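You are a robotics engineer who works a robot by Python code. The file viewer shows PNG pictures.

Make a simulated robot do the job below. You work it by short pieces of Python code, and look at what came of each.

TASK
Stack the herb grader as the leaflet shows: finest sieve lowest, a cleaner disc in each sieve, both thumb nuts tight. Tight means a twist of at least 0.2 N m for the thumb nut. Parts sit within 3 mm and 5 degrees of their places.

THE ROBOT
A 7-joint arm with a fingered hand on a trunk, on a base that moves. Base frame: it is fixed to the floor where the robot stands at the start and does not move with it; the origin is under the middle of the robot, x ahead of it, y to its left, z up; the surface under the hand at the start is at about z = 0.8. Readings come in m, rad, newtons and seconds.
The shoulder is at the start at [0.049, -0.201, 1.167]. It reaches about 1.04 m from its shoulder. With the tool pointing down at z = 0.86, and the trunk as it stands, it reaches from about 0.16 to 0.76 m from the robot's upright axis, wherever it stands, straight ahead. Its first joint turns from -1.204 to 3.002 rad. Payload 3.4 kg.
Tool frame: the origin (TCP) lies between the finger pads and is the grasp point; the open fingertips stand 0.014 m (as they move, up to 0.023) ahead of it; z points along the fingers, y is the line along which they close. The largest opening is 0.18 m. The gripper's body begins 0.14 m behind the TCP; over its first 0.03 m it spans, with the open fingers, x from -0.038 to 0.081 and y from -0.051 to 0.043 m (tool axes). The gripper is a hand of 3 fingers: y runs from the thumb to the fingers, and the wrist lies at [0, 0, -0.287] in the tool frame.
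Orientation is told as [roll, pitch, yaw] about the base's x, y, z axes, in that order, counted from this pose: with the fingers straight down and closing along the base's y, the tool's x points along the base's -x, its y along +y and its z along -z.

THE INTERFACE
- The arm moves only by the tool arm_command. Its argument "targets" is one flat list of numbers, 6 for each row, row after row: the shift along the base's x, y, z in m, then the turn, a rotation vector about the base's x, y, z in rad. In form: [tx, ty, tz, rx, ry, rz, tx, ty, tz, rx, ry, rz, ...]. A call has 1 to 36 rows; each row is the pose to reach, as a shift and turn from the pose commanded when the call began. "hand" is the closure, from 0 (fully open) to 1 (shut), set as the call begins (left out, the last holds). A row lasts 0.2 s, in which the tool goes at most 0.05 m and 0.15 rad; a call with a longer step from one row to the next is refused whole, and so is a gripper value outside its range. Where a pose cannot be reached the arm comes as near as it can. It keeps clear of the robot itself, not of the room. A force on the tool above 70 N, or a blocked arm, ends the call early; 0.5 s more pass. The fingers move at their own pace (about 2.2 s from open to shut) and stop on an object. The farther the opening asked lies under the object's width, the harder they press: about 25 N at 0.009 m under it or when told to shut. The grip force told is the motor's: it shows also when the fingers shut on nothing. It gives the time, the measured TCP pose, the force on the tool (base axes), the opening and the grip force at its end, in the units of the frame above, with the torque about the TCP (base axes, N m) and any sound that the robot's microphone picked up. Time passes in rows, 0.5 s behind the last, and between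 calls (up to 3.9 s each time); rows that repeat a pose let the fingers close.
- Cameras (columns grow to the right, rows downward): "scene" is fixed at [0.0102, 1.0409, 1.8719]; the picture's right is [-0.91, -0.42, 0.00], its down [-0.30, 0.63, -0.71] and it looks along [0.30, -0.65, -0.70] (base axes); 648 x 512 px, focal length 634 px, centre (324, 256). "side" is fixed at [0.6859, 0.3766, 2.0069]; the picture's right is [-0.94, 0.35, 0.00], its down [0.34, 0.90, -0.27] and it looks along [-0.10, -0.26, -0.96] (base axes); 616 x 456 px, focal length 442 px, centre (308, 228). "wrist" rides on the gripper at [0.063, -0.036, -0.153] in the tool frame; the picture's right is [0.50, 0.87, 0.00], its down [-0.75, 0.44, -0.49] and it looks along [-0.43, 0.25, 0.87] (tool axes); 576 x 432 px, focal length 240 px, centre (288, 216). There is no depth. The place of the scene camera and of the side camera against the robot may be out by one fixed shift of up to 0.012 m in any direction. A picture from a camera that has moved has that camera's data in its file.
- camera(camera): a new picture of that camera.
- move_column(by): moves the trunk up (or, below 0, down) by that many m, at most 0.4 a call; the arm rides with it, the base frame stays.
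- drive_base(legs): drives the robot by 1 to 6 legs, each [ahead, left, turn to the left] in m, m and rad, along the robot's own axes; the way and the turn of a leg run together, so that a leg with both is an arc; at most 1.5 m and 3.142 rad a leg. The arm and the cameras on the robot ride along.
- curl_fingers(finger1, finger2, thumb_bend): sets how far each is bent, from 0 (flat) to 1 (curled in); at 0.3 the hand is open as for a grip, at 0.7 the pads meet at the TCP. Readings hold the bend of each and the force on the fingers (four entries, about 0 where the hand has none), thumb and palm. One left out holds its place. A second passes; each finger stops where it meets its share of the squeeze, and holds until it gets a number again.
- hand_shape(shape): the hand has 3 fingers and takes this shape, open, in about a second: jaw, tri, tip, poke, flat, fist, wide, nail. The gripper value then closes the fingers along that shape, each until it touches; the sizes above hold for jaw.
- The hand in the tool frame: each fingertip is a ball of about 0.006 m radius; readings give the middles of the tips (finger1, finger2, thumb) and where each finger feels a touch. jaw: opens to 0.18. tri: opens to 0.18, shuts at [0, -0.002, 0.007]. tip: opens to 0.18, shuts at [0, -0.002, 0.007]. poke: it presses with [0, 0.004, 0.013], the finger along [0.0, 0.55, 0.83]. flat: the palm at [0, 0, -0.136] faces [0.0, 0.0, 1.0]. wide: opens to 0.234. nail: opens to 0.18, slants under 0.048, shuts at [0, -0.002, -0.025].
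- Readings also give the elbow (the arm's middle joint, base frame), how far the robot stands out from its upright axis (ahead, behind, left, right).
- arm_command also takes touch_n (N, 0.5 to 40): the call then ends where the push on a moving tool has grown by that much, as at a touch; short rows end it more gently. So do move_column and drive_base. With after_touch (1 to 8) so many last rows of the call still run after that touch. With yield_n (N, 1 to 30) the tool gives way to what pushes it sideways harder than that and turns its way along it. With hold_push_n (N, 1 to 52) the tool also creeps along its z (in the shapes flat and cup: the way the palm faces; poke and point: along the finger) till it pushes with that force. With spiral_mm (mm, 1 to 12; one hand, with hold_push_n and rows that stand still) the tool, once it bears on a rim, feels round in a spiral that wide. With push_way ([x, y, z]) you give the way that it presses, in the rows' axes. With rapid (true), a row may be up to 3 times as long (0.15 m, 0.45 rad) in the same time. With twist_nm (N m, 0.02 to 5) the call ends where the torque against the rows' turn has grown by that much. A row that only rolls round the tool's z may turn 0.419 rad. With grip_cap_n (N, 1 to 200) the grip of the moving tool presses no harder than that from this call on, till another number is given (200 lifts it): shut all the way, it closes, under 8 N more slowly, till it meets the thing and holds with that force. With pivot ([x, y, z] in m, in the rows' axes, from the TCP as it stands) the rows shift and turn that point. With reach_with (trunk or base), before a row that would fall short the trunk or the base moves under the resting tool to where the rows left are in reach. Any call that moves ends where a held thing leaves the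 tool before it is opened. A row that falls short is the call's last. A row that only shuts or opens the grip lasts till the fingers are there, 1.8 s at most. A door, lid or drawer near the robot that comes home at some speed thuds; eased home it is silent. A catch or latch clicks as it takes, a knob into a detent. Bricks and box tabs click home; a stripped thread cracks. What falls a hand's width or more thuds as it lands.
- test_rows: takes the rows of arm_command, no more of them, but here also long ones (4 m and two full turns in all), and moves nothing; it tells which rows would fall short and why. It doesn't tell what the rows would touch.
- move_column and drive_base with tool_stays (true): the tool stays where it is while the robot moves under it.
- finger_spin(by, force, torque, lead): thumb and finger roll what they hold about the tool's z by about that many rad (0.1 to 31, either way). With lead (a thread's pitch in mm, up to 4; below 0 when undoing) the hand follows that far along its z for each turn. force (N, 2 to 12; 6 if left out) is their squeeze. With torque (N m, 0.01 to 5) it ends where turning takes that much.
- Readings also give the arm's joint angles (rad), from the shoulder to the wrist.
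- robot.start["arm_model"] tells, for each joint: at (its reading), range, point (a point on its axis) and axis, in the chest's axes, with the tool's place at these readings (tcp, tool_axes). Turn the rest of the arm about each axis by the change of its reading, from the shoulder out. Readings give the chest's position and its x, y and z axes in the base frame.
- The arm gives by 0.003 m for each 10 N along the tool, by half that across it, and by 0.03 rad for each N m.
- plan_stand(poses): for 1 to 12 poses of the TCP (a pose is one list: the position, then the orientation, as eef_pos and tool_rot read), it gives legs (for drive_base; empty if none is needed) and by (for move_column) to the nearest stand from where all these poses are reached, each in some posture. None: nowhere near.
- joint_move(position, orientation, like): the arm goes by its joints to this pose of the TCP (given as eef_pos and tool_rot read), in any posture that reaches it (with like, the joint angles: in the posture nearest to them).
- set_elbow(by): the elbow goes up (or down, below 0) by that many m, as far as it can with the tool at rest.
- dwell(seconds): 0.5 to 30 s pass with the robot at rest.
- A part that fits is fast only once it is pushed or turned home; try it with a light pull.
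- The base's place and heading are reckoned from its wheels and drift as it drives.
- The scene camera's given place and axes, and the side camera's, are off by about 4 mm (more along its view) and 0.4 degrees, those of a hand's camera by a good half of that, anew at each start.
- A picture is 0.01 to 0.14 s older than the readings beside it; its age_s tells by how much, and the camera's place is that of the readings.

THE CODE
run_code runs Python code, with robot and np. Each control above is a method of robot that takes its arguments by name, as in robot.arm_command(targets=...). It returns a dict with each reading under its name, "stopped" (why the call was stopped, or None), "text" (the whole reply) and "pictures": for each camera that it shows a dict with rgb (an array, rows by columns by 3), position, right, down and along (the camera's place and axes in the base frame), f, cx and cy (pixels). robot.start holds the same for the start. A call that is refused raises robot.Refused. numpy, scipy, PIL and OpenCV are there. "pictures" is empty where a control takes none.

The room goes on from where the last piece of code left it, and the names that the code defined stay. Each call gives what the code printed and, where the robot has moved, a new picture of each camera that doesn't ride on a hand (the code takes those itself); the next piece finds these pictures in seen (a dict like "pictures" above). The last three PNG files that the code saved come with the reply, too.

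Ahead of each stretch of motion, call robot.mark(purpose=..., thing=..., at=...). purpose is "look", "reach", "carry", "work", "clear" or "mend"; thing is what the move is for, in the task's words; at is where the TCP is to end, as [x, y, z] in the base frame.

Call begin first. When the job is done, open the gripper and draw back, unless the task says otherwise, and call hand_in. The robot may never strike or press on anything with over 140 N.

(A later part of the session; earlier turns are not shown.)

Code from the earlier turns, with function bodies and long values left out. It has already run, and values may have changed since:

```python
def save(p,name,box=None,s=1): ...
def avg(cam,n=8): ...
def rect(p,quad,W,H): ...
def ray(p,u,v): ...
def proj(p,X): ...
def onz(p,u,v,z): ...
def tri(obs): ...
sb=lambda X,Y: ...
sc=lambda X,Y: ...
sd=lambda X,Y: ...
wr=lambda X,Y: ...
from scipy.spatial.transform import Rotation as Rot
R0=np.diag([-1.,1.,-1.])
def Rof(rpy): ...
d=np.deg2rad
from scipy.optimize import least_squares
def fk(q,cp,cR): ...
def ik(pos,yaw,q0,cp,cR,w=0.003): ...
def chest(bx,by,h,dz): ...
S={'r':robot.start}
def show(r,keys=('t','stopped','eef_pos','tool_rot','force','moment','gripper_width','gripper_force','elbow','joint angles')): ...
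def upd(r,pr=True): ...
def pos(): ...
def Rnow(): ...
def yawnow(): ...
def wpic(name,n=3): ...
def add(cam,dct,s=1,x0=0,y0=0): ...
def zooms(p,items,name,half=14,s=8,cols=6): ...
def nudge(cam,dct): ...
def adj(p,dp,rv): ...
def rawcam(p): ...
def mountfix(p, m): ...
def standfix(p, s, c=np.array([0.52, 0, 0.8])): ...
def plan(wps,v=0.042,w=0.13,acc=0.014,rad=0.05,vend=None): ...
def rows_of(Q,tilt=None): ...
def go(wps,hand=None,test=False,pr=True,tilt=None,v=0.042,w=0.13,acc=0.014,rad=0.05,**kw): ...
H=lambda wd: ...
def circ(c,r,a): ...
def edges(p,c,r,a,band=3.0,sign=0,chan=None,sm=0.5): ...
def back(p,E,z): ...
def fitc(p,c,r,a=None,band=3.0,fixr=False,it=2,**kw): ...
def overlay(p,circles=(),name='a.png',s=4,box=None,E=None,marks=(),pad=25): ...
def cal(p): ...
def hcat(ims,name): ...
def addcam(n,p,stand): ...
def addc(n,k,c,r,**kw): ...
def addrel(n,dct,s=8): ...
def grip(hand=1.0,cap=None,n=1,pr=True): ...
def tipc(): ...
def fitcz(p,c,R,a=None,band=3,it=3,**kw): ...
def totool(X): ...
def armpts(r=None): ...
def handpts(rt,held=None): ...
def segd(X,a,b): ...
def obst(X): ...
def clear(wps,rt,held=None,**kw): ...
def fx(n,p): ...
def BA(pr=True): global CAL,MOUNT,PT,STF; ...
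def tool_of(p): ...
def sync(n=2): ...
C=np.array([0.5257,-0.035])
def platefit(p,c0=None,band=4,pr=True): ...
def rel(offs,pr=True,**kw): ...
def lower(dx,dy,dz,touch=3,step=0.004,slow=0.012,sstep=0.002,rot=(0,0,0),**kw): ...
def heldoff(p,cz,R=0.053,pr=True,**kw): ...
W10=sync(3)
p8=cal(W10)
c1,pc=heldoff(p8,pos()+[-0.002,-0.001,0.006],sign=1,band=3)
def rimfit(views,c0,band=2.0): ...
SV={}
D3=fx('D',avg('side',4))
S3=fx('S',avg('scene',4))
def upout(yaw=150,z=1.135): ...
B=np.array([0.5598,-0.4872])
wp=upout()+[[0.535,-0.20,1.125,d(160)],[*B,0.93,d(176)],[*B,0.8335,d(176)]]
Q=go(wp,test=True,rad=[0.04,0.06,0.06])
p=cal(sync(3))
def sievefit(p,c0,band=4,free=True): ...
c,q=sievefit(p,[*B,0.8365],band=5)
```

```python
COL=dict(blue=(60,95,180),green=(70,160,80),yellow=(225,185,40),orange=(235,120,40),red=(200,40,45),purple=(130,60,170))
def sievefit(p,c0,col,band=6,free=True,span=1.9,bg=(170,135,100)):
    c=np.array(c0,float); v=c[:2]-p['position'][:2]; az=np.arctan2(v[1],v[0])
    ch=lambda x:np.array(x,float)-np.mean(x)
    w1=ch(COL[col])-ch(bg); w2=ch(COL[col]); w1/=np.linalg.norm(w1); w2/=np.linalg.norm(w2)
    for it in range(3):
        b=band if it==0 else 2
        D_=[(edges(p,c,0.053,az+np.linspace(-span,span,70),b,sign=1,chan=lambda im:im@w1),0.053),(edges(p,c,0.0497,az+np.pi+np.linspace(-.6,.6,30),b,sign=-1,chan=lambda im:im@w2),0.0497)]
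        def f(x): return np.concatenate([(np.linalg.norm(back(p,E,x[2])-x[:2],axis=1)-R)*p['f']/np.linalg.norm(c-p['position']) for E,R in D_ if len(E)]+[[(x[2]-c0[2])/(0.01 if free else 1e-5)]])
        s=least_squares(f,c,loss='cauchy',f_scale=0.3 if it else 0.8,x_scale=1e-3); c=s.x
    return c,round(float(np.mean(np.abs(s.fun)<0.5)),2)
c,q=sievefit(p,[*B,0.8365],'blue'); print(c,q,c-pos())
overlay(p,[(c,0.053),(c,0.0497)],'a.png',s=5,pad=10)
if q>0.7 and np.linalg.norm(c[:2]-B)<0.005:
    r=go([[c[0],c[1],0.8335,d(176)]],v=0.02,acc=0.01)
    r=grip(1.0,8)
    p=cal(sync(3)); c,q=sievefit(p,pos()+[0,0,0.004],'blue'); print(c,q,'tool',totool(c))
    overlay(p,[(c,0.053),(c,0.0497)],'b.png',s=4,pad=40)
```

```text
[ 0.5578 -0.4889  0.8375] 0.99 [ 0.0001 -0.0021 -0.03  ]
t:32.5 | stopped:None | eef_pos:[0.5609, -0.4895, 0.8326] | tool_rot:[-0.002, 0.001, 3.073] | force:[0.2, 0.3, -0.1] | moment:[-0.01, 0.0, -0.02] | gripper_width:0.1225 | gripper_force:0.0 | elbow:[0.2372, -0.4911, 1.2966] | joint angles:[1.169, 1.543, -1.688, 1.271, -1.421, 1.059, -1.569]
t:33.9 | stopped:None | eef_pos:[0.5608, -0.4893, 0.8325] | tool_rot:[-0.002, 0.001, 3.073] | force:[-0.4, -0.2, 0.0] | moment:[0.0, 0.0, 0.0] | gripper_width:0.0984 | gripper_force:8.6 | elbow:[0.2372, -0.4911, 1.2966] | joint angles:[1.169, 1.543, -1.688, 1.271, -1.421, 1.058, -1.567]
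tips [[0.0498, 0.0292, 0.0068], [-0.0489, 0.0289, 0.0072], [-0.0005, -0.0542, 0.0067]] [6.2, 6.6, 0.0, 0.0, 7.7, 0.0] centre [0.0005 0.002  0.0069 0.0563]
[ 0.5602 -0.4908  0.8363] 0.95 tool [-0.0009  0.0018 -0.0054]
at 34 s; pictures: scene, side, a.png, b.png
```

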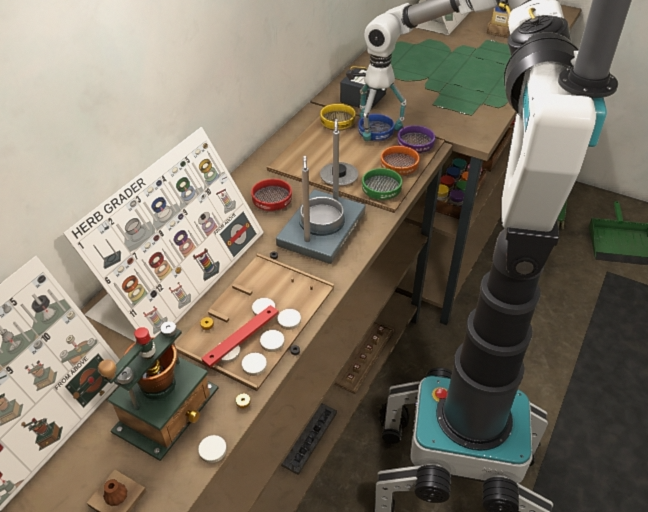

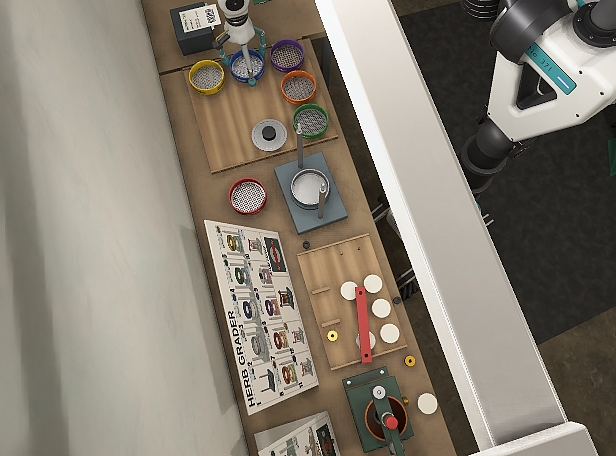

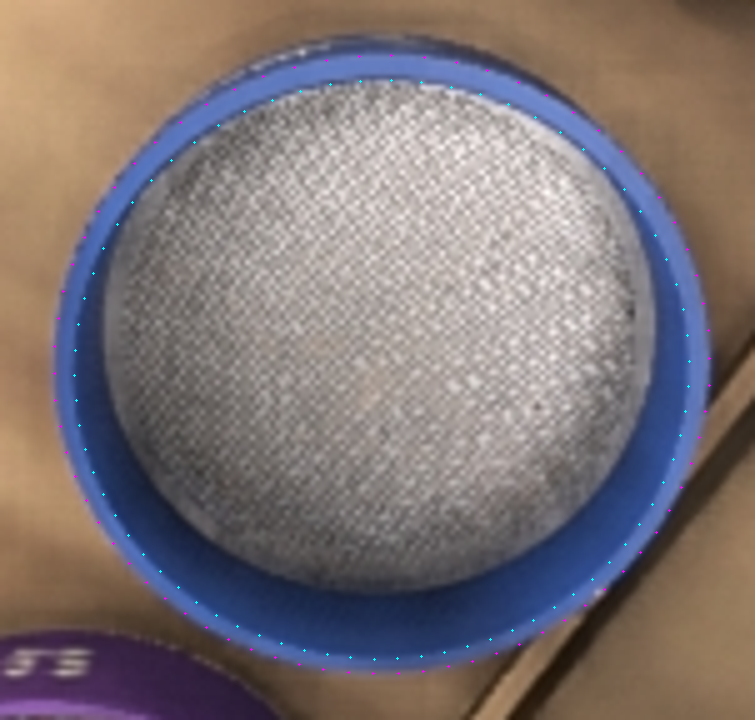

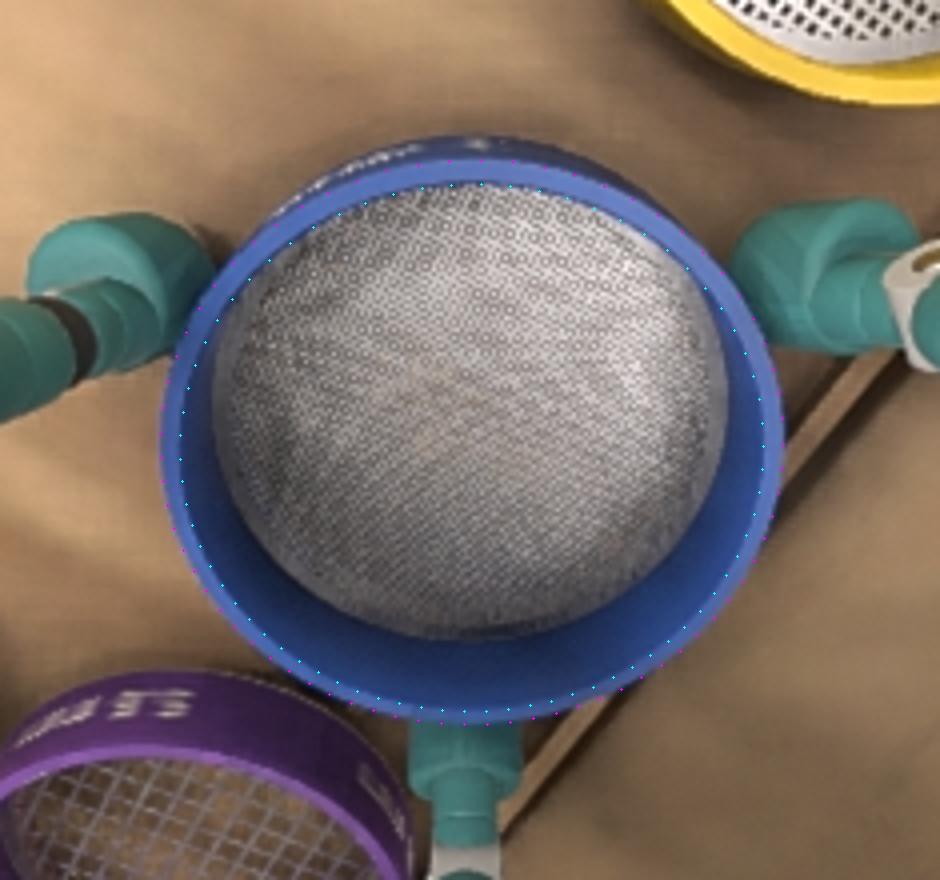

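```python
def rvec(R): return Rot.from_matrix(R).as_rotvec()
def rmat(v): return Rot.from_rotvec(v).as_matrix()
CMD={'p':np.array([0.5603,-0.4893,0.8325]),'R':Rof([-0.0015,0.0005,3.073])}
def cmdyaw():
    y=Rot.from_matrix(CMD['R']@R0).as_euler('xyz')[2]; return y+2*np.pi if y<-1.6 else y
def blend(g):
    CMD['p']=CMD['p']+g*(pos()-CMD['p']); CMD['R']=rmat(g*rvec(Rnow()@CMD['R'].T))@CMD['R']
def run(rows,pr=True,g=0.3,**kw):
    rows=np.array(rows,float).reshape(-1,6)
    r=upd(robot.arm_command(targets=[float(x) for x in rows.ravel()],**kw),False)
    if r['stopped'] is None and not any(k in kw for k in('hold_push_n','yield_n')):
        CMD['p']=CMD['p']+rows[-1,:3]; CMD['R']=rmat(rows[-1,3:])@CMD['R']; err=pos()-CMD['p']; er=rvec(Rnow()@CMD['R'].T); blend(g if np.linalg.norm(err)<0.005 else 1 if np.linalg.norm(r['force'])<4 else 0)
    elif 'touch_n' in kw and np.ptp(rows[1:,:2],axis=0).max()<1e-6:
        CMD['p']=CMD['p']+rows[-1,:3]; CMD['p'][2]=pos()[2]; CMD['R']=rmat(rows[-1,3:])@CMD['R']; err=pos()-CMD['p']; er=rvec(Rnow()@CMD['R'].T); blend(0.2)
    else: err=er=np.zeros(3); blend(1)
    if pr: print(f"t {r['t']} stop {str(r['stopped'])[:60]} pos {pos()} rot {r['tool_rot']} err {np.round(err*1000,1)} {np.round(er*1000)} F {r['force']} {r.get('mean force','')} M {r['moment']} w {r['gripper_width']} gf {r['gripper_force']} elbow {r['elbow']} q {r['joint angles']}")
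    for l in r['text'].split('\n'):
        if any(s in l for s in('sound','heard','short','click','thud','left the')): print('  !',l)
    return r
def plan(wps,v=0.042,w=0.13,acc=0.014,rad=0.05):
    P=[np.r_[CMD['p'],cmdyaw()]]+[np.array(a,float) for a in wps]; pts=[P[0]]
    for i in range(1,len(P)-1):
        a,b,c=P[i-1],P[i],P[i+1]; la=np.linalg.norm((b-a)[:3]); lc=np.linalg.norm((c-b)[:3])
        r_=rad[i-1] if isinstance(rad,(list,tuple)) else rad
        A=b+(a-b)*min(r_/max(la,1e-6),0.5 if i>1 else 0.9); C_=b+(c-b)*min(r_/max(lc,1e-6),0.5 if i<len(P)-2 else 0.9)
        for t in np.linspace(0,1,15): pts.append((1-t)**2*A+2*t*(1-t)*b+t*t*C_)
    pts.append(P[-1]); pts=np.array(pts)
    dd=np.diff(pts,axis=0); ds=np.maximum(np.linalg.norm(dd[:,:3],axis=1),np.abs(dd[:,3])*v/w)+1e-9
    s=np.r_[0,np.cumsum(ds)]; L=s[-1]
    for n in range(1,200):
        k=np.arange(n); st_=np.minimum(v,np.minimum((k+0.7)*acc,(n-k-0.5)*acc*0.75))
        if st_.sum()>=L: break
    ss=np.cumsum(st_)*L/st_.sum()
    return np.array([np.interp(ss,s,pts[:,j]) for j in range(4)]).T
def rows_of(Q,tilt=None):
    p0,Rn=CMD['p'],CMD['R']; out=[]
    e0=rvec(Rn@Rof([0,0,cmdyaw()]).T); e1=np.zeros(3) if tilt is None else np.array(tilt)
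    for i,q in enumerate(Q):
        f=(i+1)/len(Q); Rg=rmat(e0*(1-f)+e1*f)@Rof([0,0,q[3]])
        out+=list(q[:3]-p0)+list(rvec(Rg@Rn.T))
    return [float(x) for x in out]
def go(wps,hand=None,test=False,pr=True,tilt=None,v=0.042,w=0.13,acc=0.014,rad=0.05,**kw):
    Q=plan(wps,v,w,acc,rad); assert len(Q)<=36,len(Q)
    rows=rows_of(Q,tilt)
    if test: t=robot.test_rows(targets=rows)['text']; print(len(Q),t.split('\n')[0] if 'every row' in t else t); return 'every row' in t
    if hand is not None: kw['hand']=float(hand)
    return run(rows,pr,**kw)
def rel(offs,pr=True,**kw): return run([list(o)+[0]*(6-len(o)) for o in offs],pr,**kw)
def grip(hand=1.0,cap=None,n=1,pr=True):
    kw={} if cap is None else dict(grip_cap_n=cap)
    r=run(np.zeros((n,6)),pr,g=0.15,hand=float(hand),**kw)
    if pr: print('tips',r['fingertips'],r['finger forces'],'centre',tipc())
    return r
def look(n=3):
    p=avg('wrist',n); a,b=tool_of(p); p=cal(p); p['tp']=a; p['tR']=Rof(b); return p
def intool(p,X): return p['tR'].T@(np.array(X)-p['tp'])
def upout(yaw=150,z=1.135): p=CMD['p']; return [[p[0],p[1],z,d(yaw)]]
STK=[('pan',np.array([-0.0003,-0.001]),0.8629)]
def overstack(inh,off): return C+np.array([-0.0006,0.0002])+off-(Rof([0,0,d(150)])@inh)[:2]
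inh=np.array([-0.0009,0.0018,-0.0054]); T=overstack(inh,np.array([-0.0002,-0.0007])); print(T)
p0=CMD['p']
wp=[[p0[0],p0[1],0.92,d(176)],[0.535,-0.21,1.14,d(158)],[*T,1.15,d(150)],[*T,0.899,d(150)]]
rad=[0.05,0.06,0.045]
assert clear(wp,0.056,'sieve',rad=rad)>0.014 and go(wp,test=True,rad=rad)
robot.mark(purpose='carry',thing='blue sieve (1 mm)',at=[*T,0.883])
r=go(wp,rad=rad)
def sieveoff(col,bg=(130,140,150)):
    p=look(); e=platefit(p,pr=False)
    pc=C+np.array([(e[0]+e[1])/2 if not np.isnan(e[1]) else e[0]-0.0757,(e[2]+e[3])/2])
    c,q=sievefit(p,p['tp']+p['tR']@inh,col,bg=bg,band=3)
    print('edges',e,'plate',pc,'part',c,q,'tool',intool(p,c),'OFF',c[:2]-pc)
    return p,c,pc
p,c,pc=sieveoff('blue'); overlay(p,[(c,0.053),(np.r_[pc+STK[-1][1],STK[-1][2]],0.053)],'a.png',s=4,pad=60)
```

```text
[ 0.5266 -0.0344]
24 rows {'rod1top': (0.02, [0.53, -0.03, 0.9]), 'rod2top': (0.018, [0.53, -0.03, 1.05])}
24 every row is in reach
t 39.9 stop None pos [ 0.5277 -0.0335  0.9002] rot [-0.005, 0.001, 2.615] err [1.1 0.9 1.2] [ 4. -3. -3.] F [-0.2, 0.7, -0.7]  M [-0.01, 0.04, 0.0] w 0.0984 gf 7.8 elbow [0.4061, -0.3623, 1.2403] q [1.262, 0.97, -1.489, 1.876, -1.808, 1.449, 0.11]
edges [ 0.0739 -0.0768  0.104  -0.1065] plate [ 0.5242 -0.0363] part [ 0.5255 -0.0353  0.9048] 0.98 tool [-0.0008  0.0012 -0.0047] OFF [0.0012 0.0009]
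at 40 s; pictures: scene, side, a.png
```

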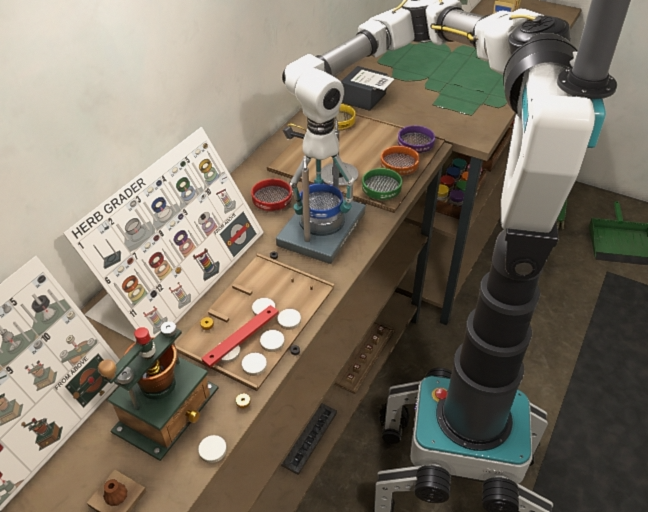

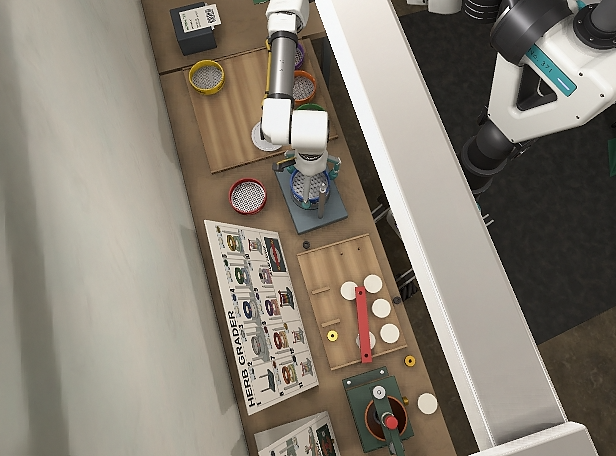

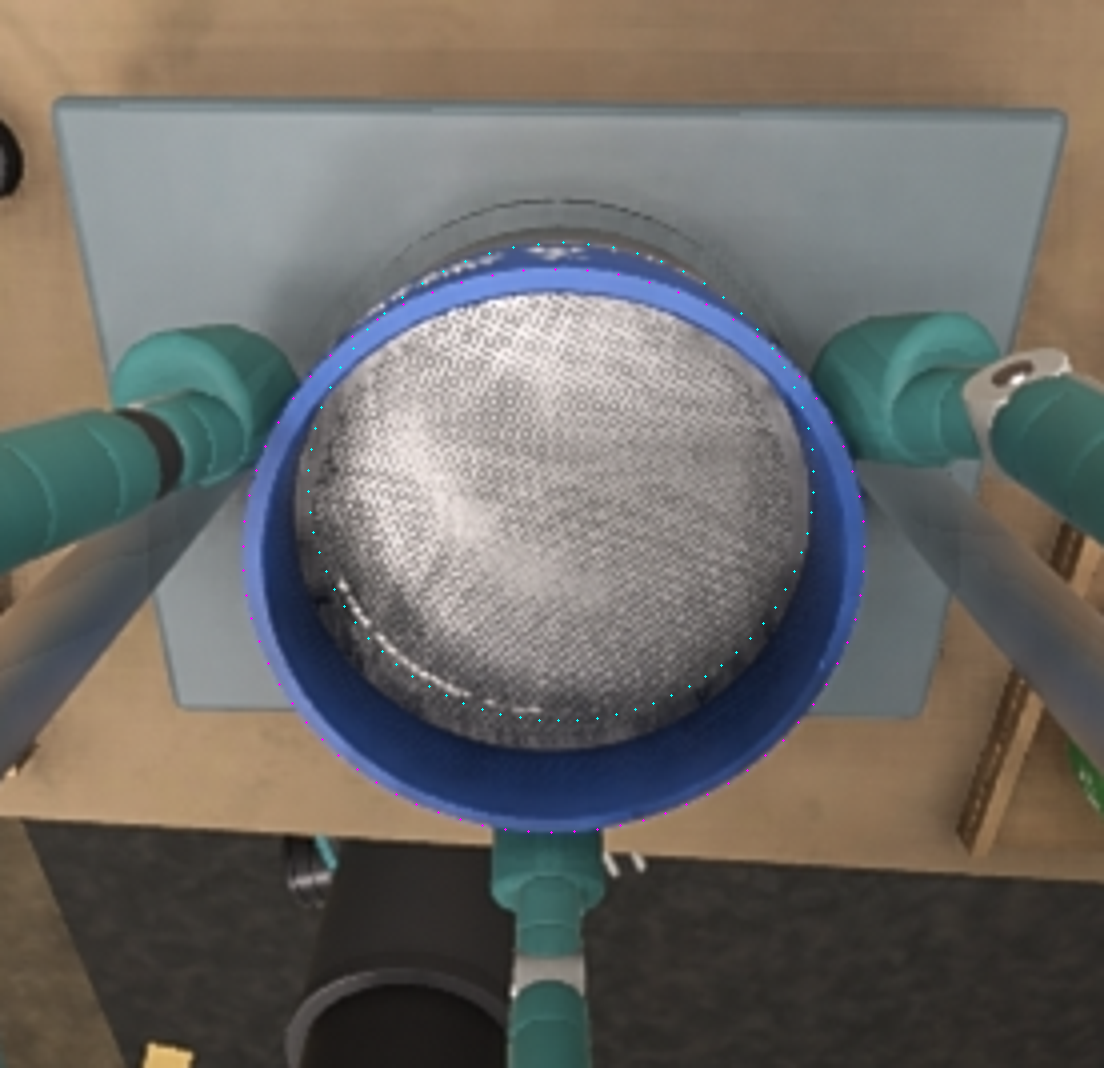

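```python
r=lower(-0.0008,-0.0004,0.022,touch=4,slow=0.014)
p,c,pc=sieveoff('blue'); overlay(p,[(c,0.053),(np.r_[pc+STK[-1][1],STK[-1][2]],0.053)],'a.png',s=4,pad=60)
save(avg('scene',4),'b.png',(280,170,370,260),9)
```

```text
t 42.2 stop stopped in row 9: the force on the tool changed by as much a pos [ 0.5246 -0.035   0.8838] rot [0.0, 0.004, 2.616] err [-1.5 -0.5  0. ] [-3. -2. -1.] F [0.8, 0.4, -0.8]  M [-0.02, 0.03, -0.06] w 0.0983 gf 7.5 elbow [0.4047, -0.3626, 1.2332] q [1.237, 0.963, -1.499, 1.866, -1.834, 1.431, 0.112]
edges [ 0.0748 -0.076   0.1048 -0.1062] plate [ 0.5251 -0.0357] part [ 0.5242 -0.0364  0.8891] 1.0 tool [-0.0008  0.0013 -0.0048] OFF [-0.0009 -0.0008]
at 42 s; pictures: scene, side, a.png, b.png
```

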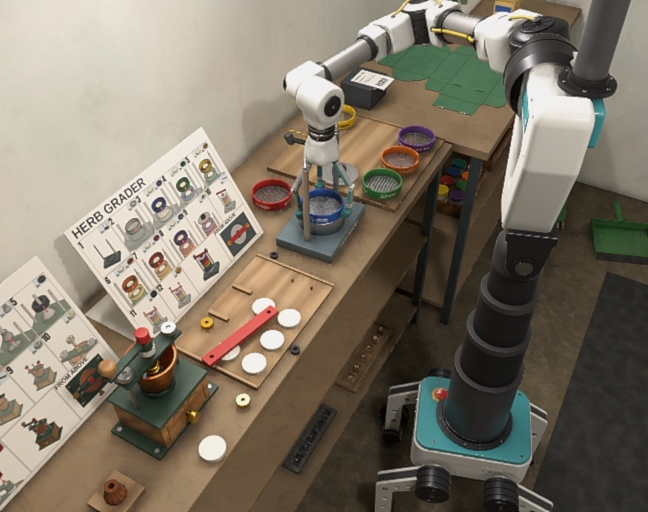

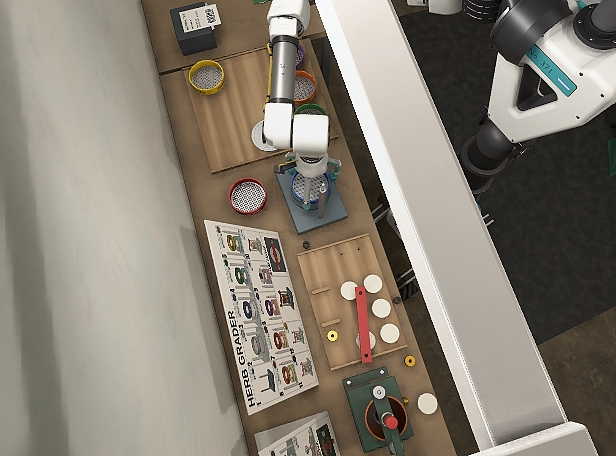

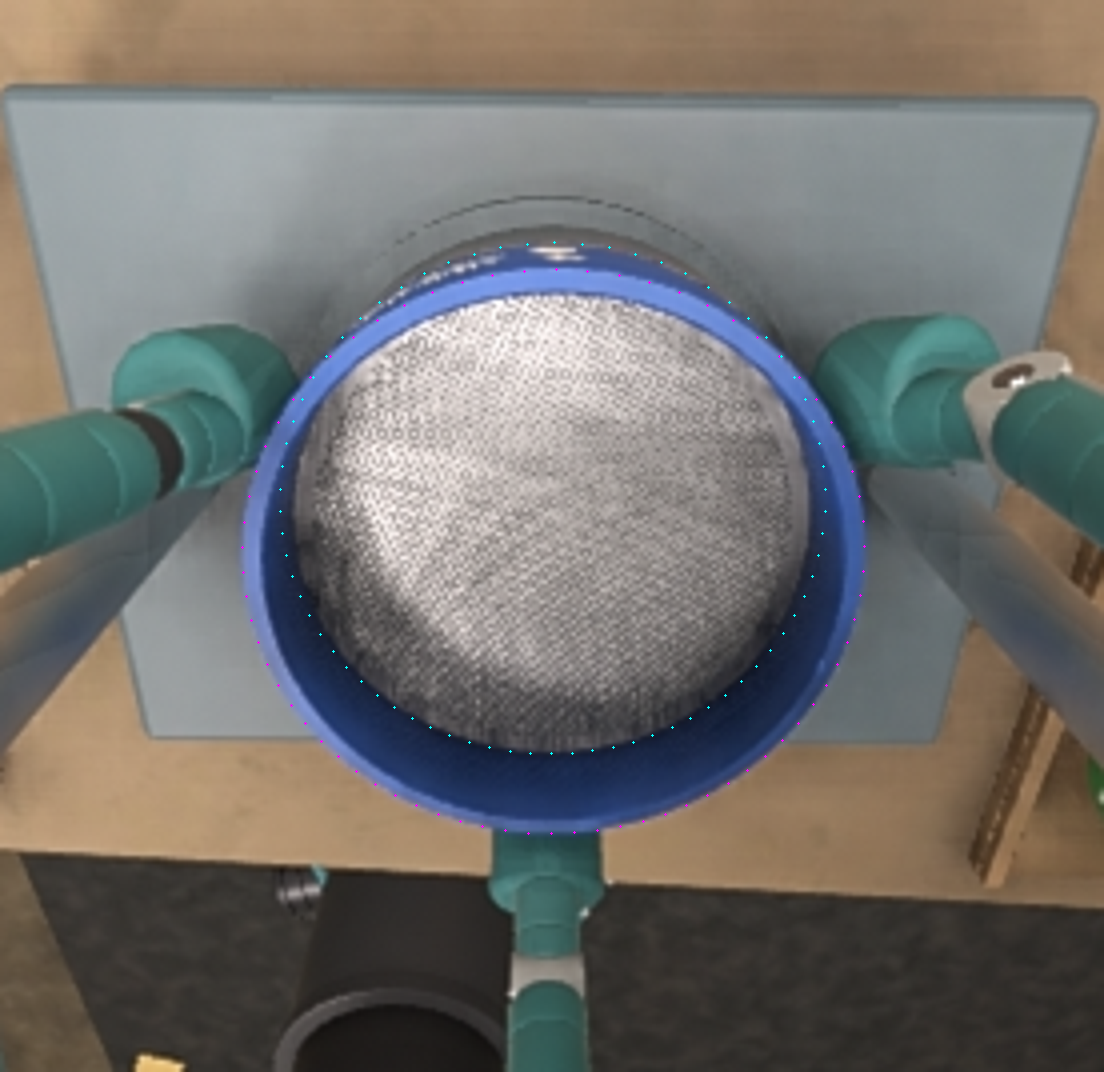

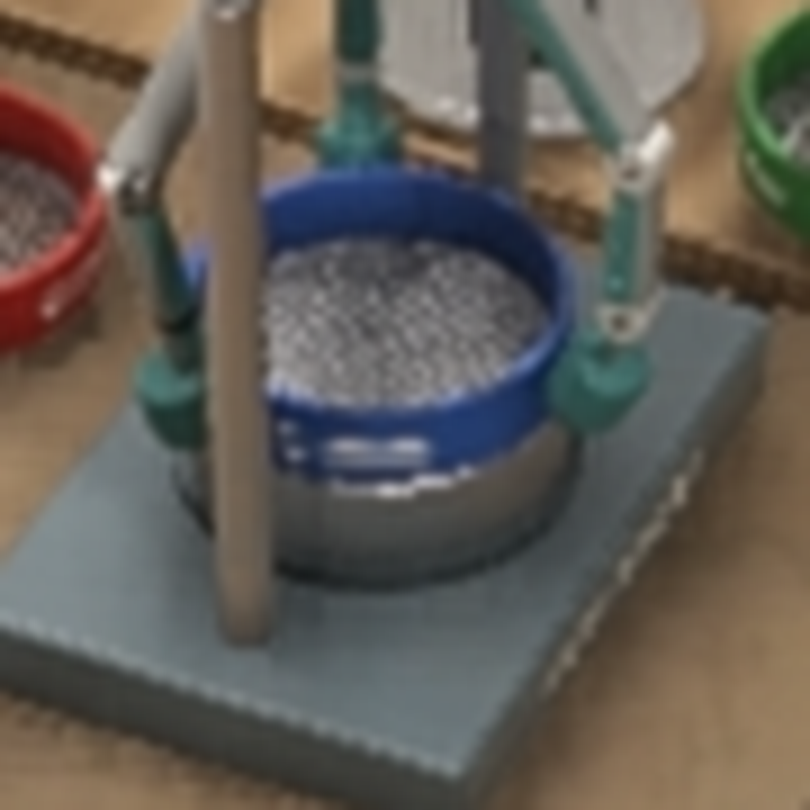

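```python
robot.mark(purpose='clear',thing='blue sieve (1 mm)',at=[0.526,-0.035,1.12])
r=grip(H(0.122),pr=False)
p,c,pc=sieveoff('blue'); STK.append(('blue',c[:2]-pc,c[2]))
def armcheck(wps,**kw):
    Q=plan(wps,**kw); r=S['r']; cp,cR=np.array(r['chest position']),np.array(r['chest axes']).T; q=np.array(r['joint angles']); best=(9,)
    for Pq in Q:
        q,e=ik(Pq[:3],Pq[3],q,cp,cR); _,_,J,A=fk(q,cp,cR)
        off=-A[5]*0.065
        X=np.vstack([np.linspace(J[1],J[3],12),np.linspace(J[3],J[4]+off*0.5,6),np.linspace(J[4]+off*.5,J[5]+off,10),np.linspace(J[5]+off*1.3,J[5],4)])
        rr=np.r_[[0.06]*18,[0.045]*14]
        for k,v in obst(X).items():
            if (v-rr).min()<best[0]: best=(round(float((v-rr).min()),3),k,np.round(Pq[:3],2),np.round(J[3],2))
    print('arm',best,'last q',np.round(q,2),'elbow',J[3],round(e,4))
D2=PT['d2'][:2]
wp=upout()+[[0.50,0.13,1.125,d(150)],[*D2,0.93,d(148)],[*D2,0.86,d(148)]]
rad=[0.04,0.06,0.06]
clear(wp,0.067,rad=rad); go(wp,test=True,rad=rad); armcheck(wp,rad=rad)
```

```text
edges [ 0.0753 -0.0758  0.1061 -0.1054] plate [ 0.5255 -0.0347] part [ 0.5248 -0.0355  0.8896] 0.98 tool [-0.0003  0.0015 -0.0054] OFF [-0.0007 -0.0008]
21 rows {'rod1top': (0.022, [0.53, -0.03, 1.04]), 'rod2top': (0.019, [0.53, -0.03, 0.88])}
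21 every row is in reach
arm (0.043, 'rod2top', array([0.46, 0.27, 0.86]), array([ 0.47, -0.08,  1.2 ])) last q [ 1.27  0.18 -1.6   1.42 -1.85  1.45  0.49] elbow [ 0.4713 -0.0846  1.1987] 0.0
at 43 s; pictures: scene, side
```

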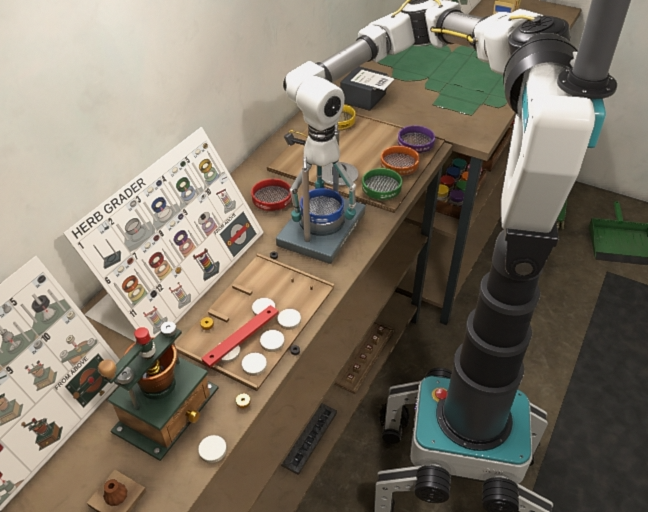

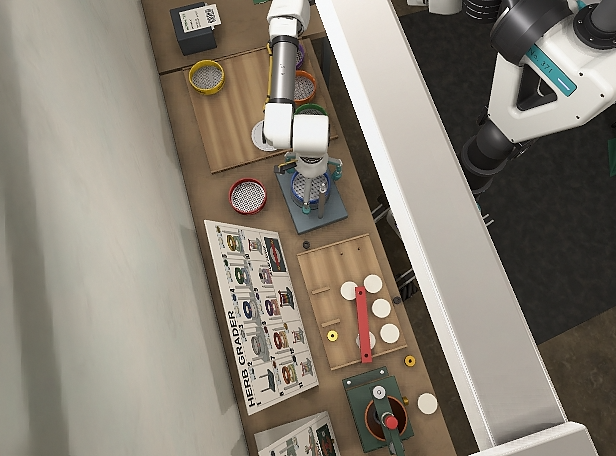

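```python
wp[-1][2]=0.868
robot.mark(purpose='reach',thing='cleaner disc',at=[*D2,0.822])
r=go(wp,rad=rad)
p=look()
def discfit(p,c0,band=5,free=True,a=None,R=0.0251):
    c=np.array(c0,float); a=np.linspace(0,2*np.pi,90,endpoint=False) if a is None else np.deg2rad(a)
    for it in range(3):
        E=edges(p,c,R,a,band if it==0 else 1.5,sign=1,chan=lambda im:im[...,2])
        f=lambda x:np.r_[(np.linalg.norm(back(p,E,x[2])-x[:2],axis=1)-R)*p['f']/np.linalg.norm(c-p['position']),(x[2]-c0[2])/(0.01 if free else 1e-5)]
        s=least_squares(f,c,loss='cauchy',f_scale=0.3 if it else 0.8,x_scale=1e-3); c=s.x
    return c,round(float(np.sum(np.abs(s.fun)<0.5)/len(a)),2)
print(discfit(p,PT['d2'])); c,q=discfit(p,PT['d2'],free=False); print(c,q,c-p['tp'],p['tp'])
overlay(p,[(c,0.025)],'a.png',s=3,box=(60,40,520,380))
save(avg('scene',4),'b.png',(190,30,450,330),4)
```

```text
t 47.9 stop None pos [0.4605 0.2688 0.8697] rot [0.002, 0.001, 2.582] err [-0.4  0.2  1.7] [-2.  0. -1.] F [-1.0, 0.6, 0.2]  M [0.03, -0.03, 0.01] w 0.1216 gf 0.0 elbow [0.4773, -0.0783, 1.2159] q [1.314, 0.183, -1.637, 1.463, -1.827, 1.44, 0.534]
(array([0.4613, 0.2691, 0.8146]), 0.9)
[0.4628 0.2689 0.818 ] 0.59 [ 0.0008 -0.0006 -0.0505] [0.462  0.2695 0.8685]
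at 48 s; pictures: scene, side, a.png, b.png
```

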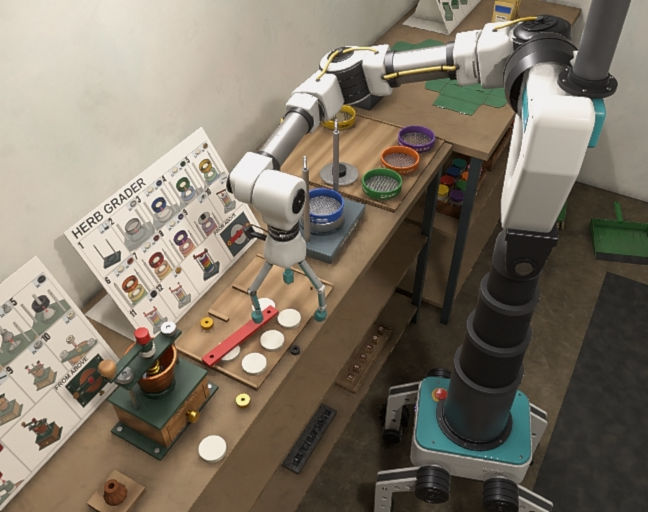

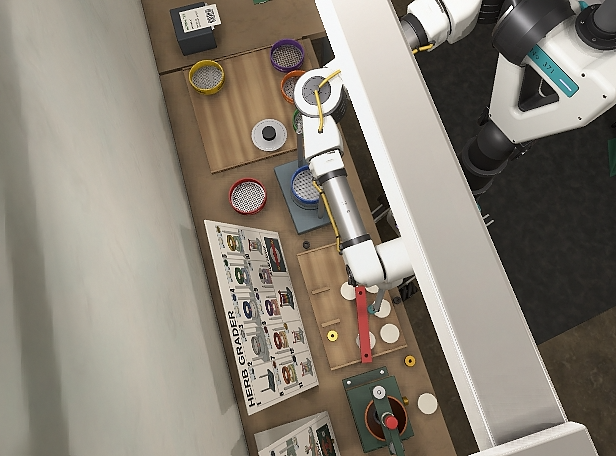

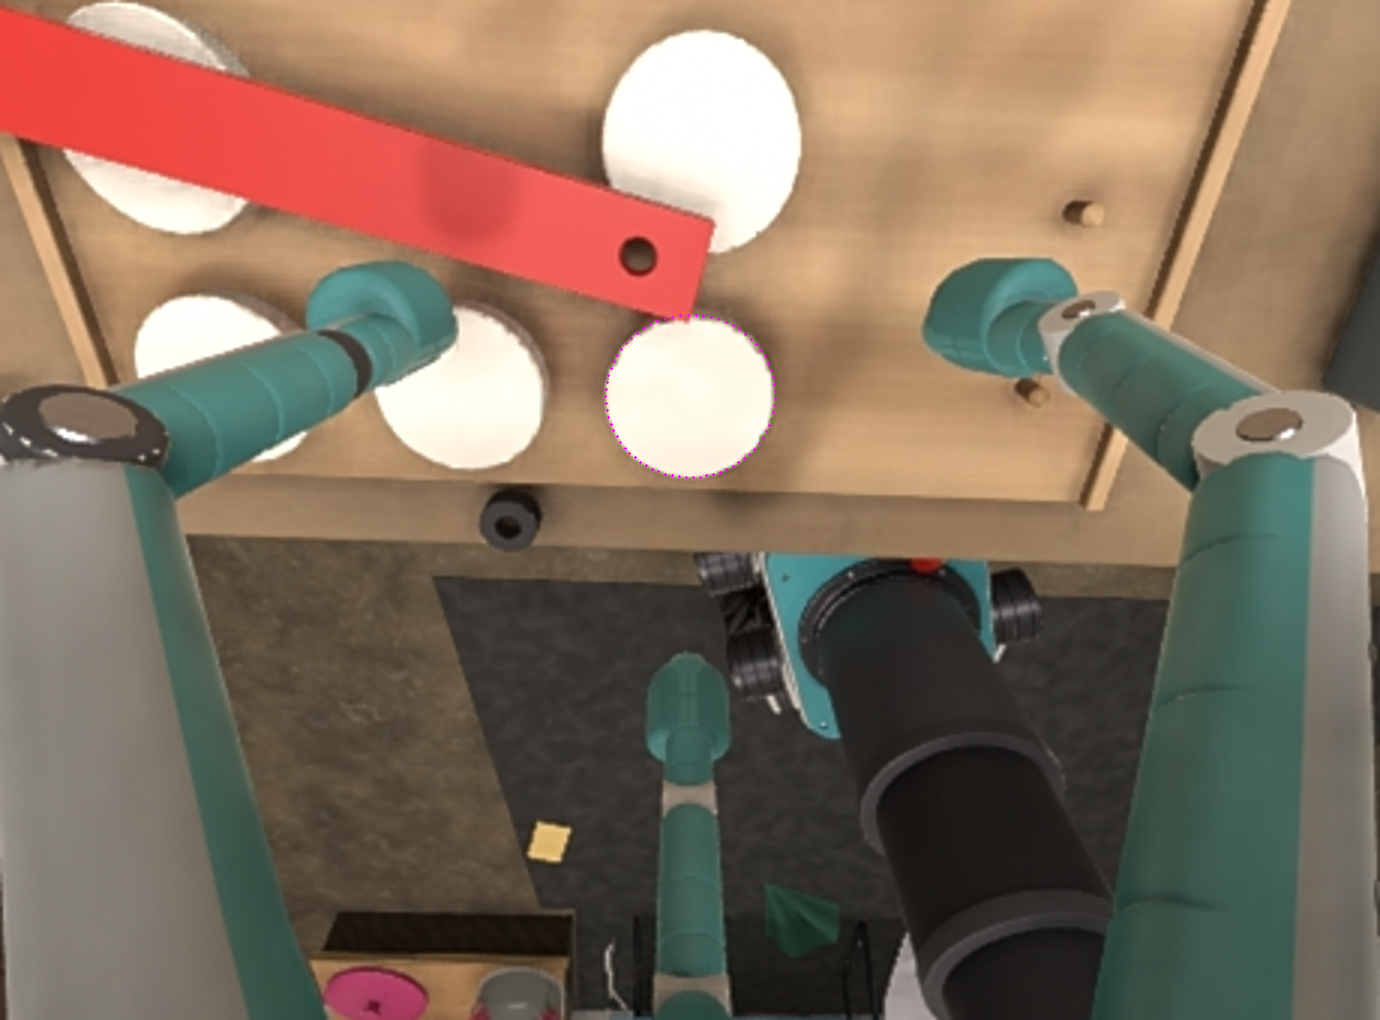

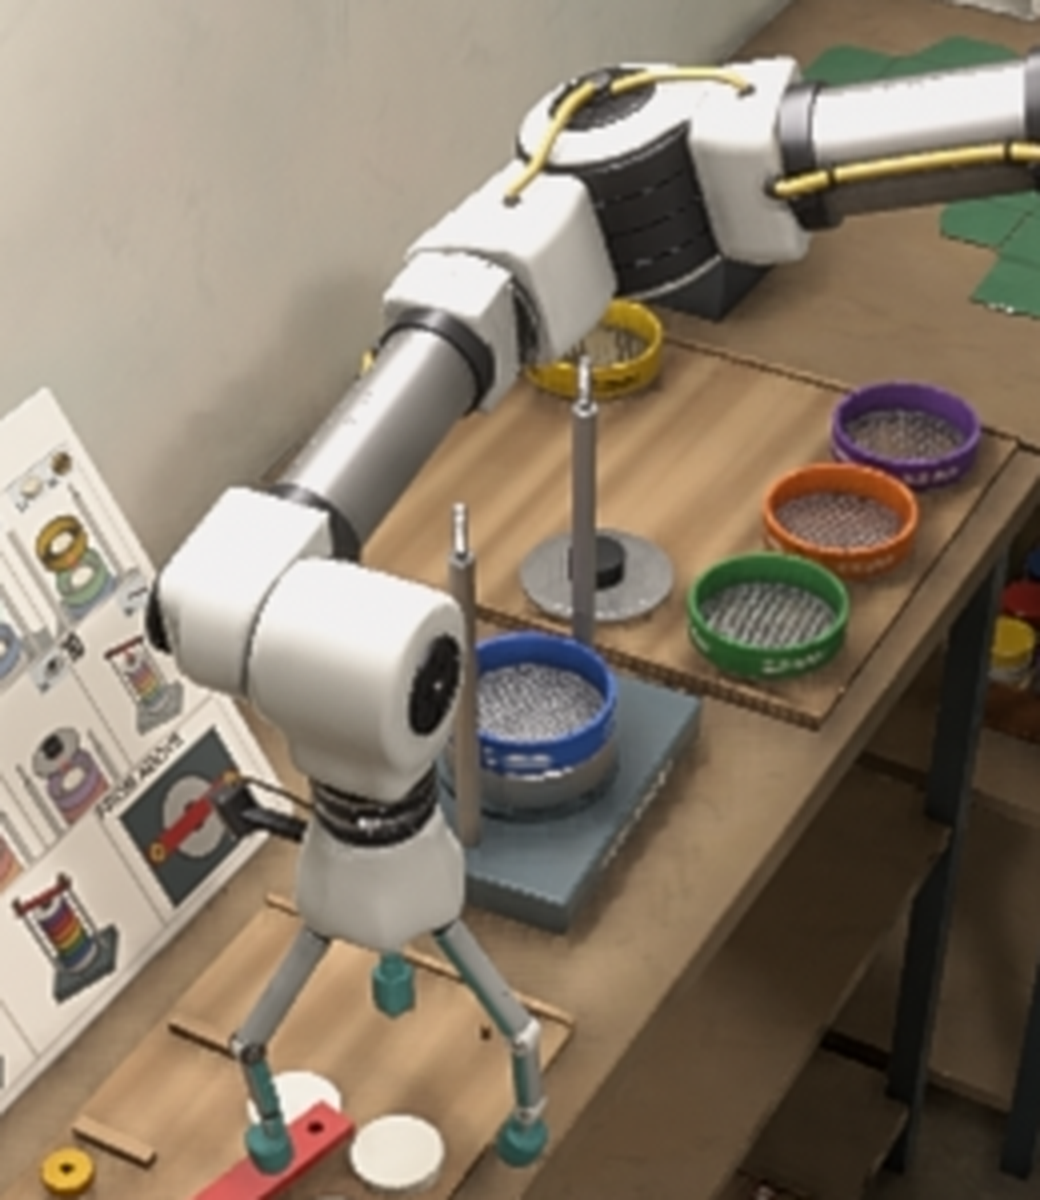

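```python
r=lower(0.0,0.0,0.051,touch=2.0,step=0.005,slow=0.012,hand=H(0.064))
print(r['fingertips'],r['finger forces'],r.get('touch'))
p=look(); c,q=discfit(p,PT['d2']); print(c,q,'tool',intool(p,c),p['tp'])
overlay(p,[(c,0.025)],'a.png',s=5,pad=60)
```

```text
t 51.0 stop stopped in row 13: the force on the tool changed by as much  pos [0.4597 0.2673 0.822 ] rot [0.0, 0.003, 2.582] err [-1.1 -1.4  0. ] [-1. -3. -1.] F [-1.1, 0.1, 0.3]  M [-0.02, -0.03, 0.0] w 0.0642 gf 0.0 elbow [0.4686, -0.0747, 1.1931] q [1.253, 0.173, -1.672, 1.408, -1.878, 1.377, 0.511]
[[0.0333, 0.0183, 0.0071], [-0.0336, 0.0182, 0.007], [-0.0005, -0.0386, 0.0073]] [0.5, 0.0, 0.1, 0.0, 0.1, 0.0] [[0.0349, 0.0204, 0.0144], None, None]
[0.4601 0.2683 0.8157] 0.86 tool [-0.0012 -0.0014  0.0061] [0.4604 0.2666 0.8218]
at 51 s; pictures: scene, side, a.png
```

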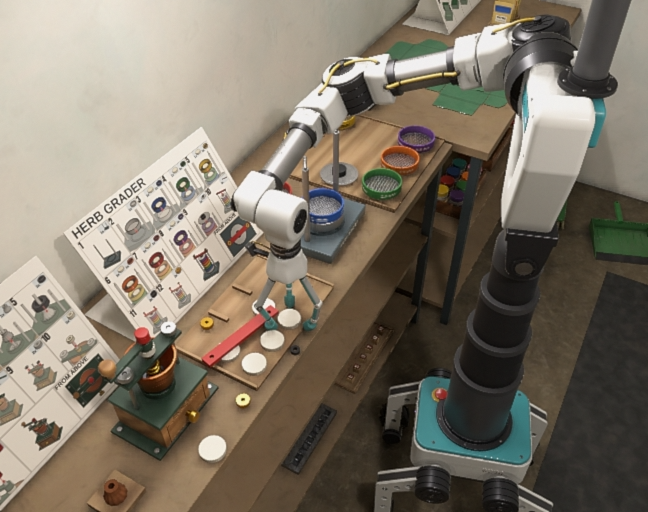

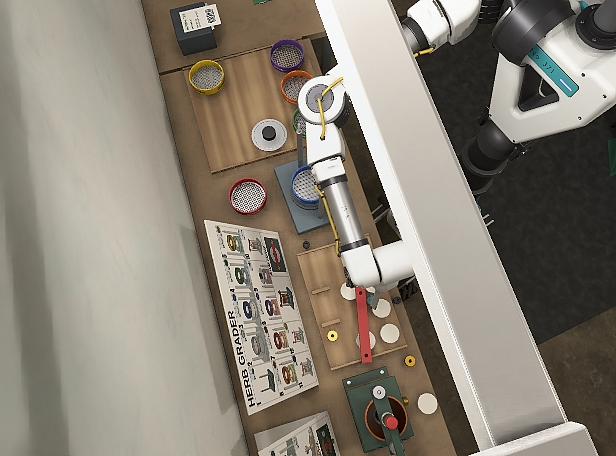

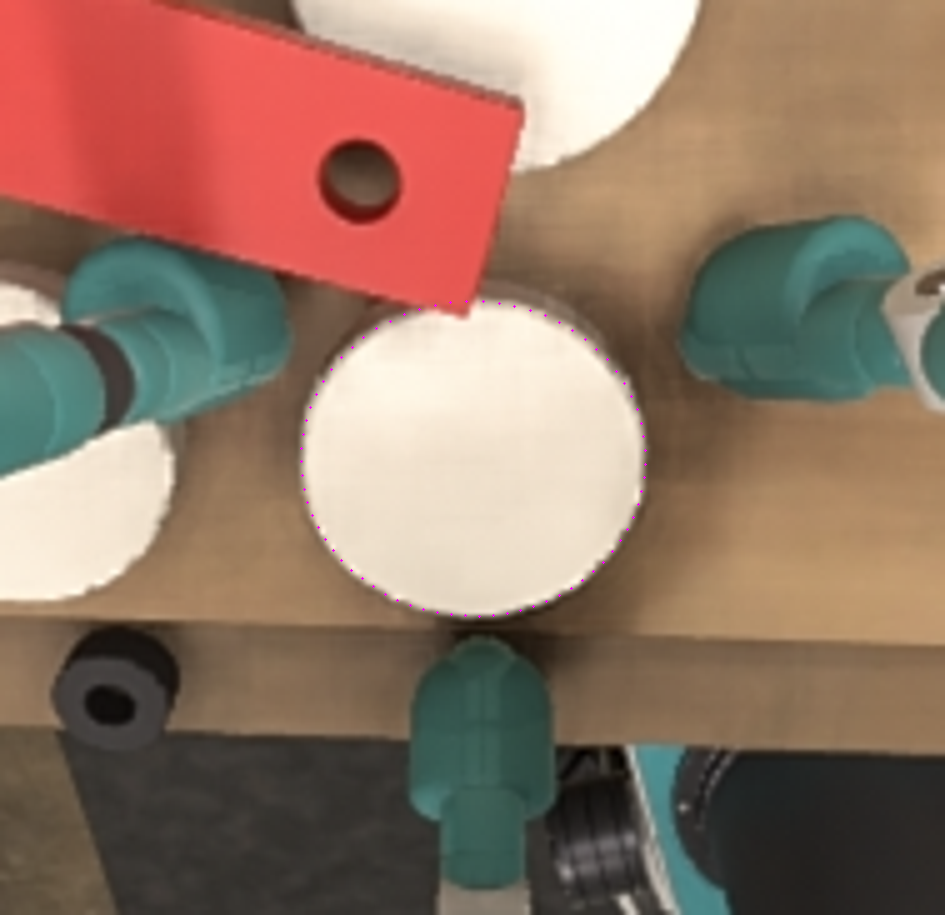

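```python
r=grip(1.0,8); print(r.get('touch'))
p=look(); c,q=discfit(p,p['tp']+[0,0,-0.005]); print(c,q,'tool',intool(p,c),p['tp'])
overlay(p,[(c,0.025)],'a.png',s=5,pad=60)
```

```text
t 52.0 stop None pos [0.4599 0.2674 0.8223] rot [0.0, 0.001, 2.582] err [-0.7 -1.   0.3] [ 0. -0. -1.] F [-0.4, 0.3, 1.3] [-0.07, 0.16, 0.84] M [-0.02, -0.03, -0.03] w 0.0451 gf 1.8 elbow [0.4686, -0.0747, 1.1931] q [1.253, 0.173, -1.672, 1.407, -1.876, 1.377, 0.511]
tips [[0.0261, 0.0159, 0.0069], [-0.0289, 0.017, 0.007], [0.0006, -0.0268, 0.0072]] [1.7, 0.2, 0.0, 0.0, 1.7, 0.1] centre [-0.0017  0.0035  0.007   0.0304]
[[0.025, 0.0143, 0.0109], None, [0.0003, -0.0255, 0.0107]]
[0.4552 0.2655 0.8145] 0.72 tool [-0.0039  0.0037  0.0077] [0.4605 0.2666 0.8222]
at 52 s; pictures: scene, side, a.png
```

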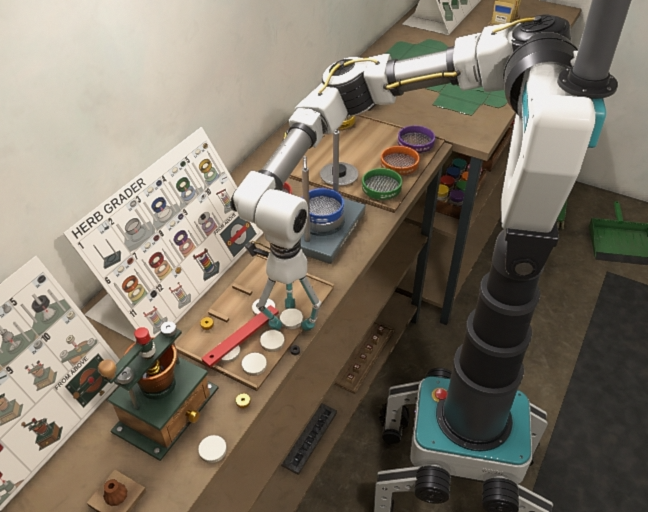

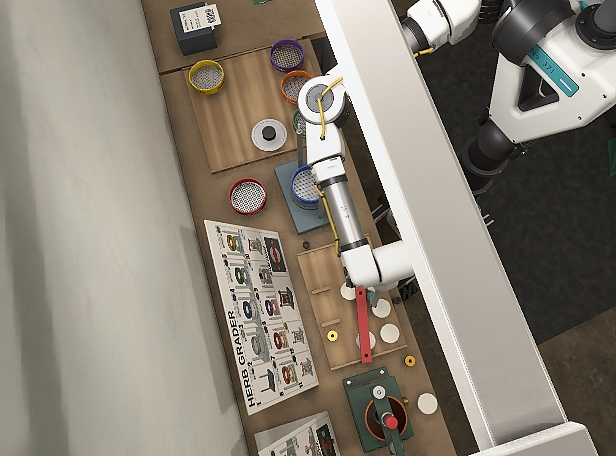

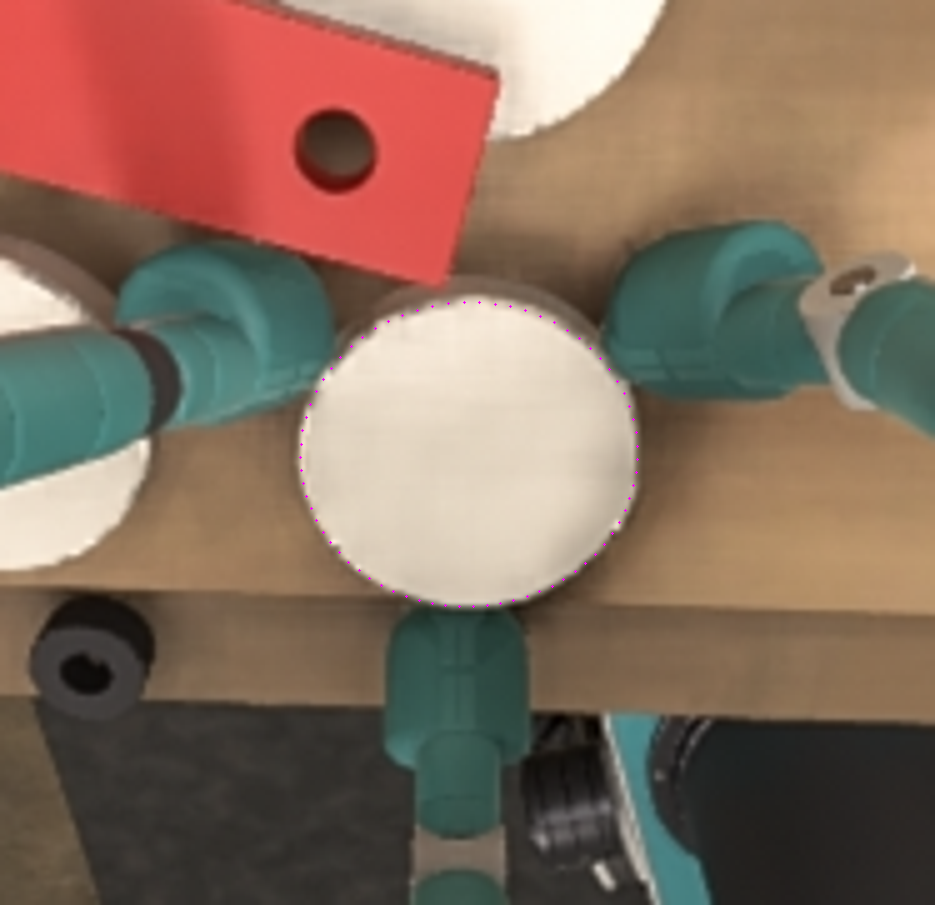

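```python
r=rel([[0,0,0.0005]]*2); print(r['fingertips'],r['finger forces'],r.get('touch'),tipc())
p=look(); c,q=discfit(p,p['tp']+[-0.003,0,-0.005]); print(c,q,'tool',intool(p,c),p['tp'])
overlay(p,[(c,0.025)],'a.png',s=5,pad=60)
```

```text
t 52.9 stop None pos [0.4606 0.2657 0.8234] rot [0.002, 0.001, 2.582] err [ 0.1 -2.5  0.9] [-1.  1. -1.] F [0.5, -0.1, -0.4]  M [0.02, -0.02, 0.04] w 0.0449 gf 7.6 elbow [0.4686, -0.0747, 1.1931] q [1.253, 0.171, -1.67, 1.408, -1.876, 1.379, 0.513]
[[0.0236, 0.0145, 0.0067], [-0.0279, 0.0153, 0.0071], [-0.0005, -0.0248, 0.007]] [7.9, 7.2, 0.0, 0.1, 7.3, 0.1] [[0.0214, 0.0138, 0.0072], [-0.0234, 0.0142, 0.0066], [0.0003, -0.0215, 0.0068]] [-0.0023  0.0034  0.0069  0.0282]
[0.4564 0.2668 0.8163] 0.77 tool [-0.0033  0.0041  0.0062] [0.4613 0.2686 0.8225]
at 53 s; pictures: scene, side, a.png
```

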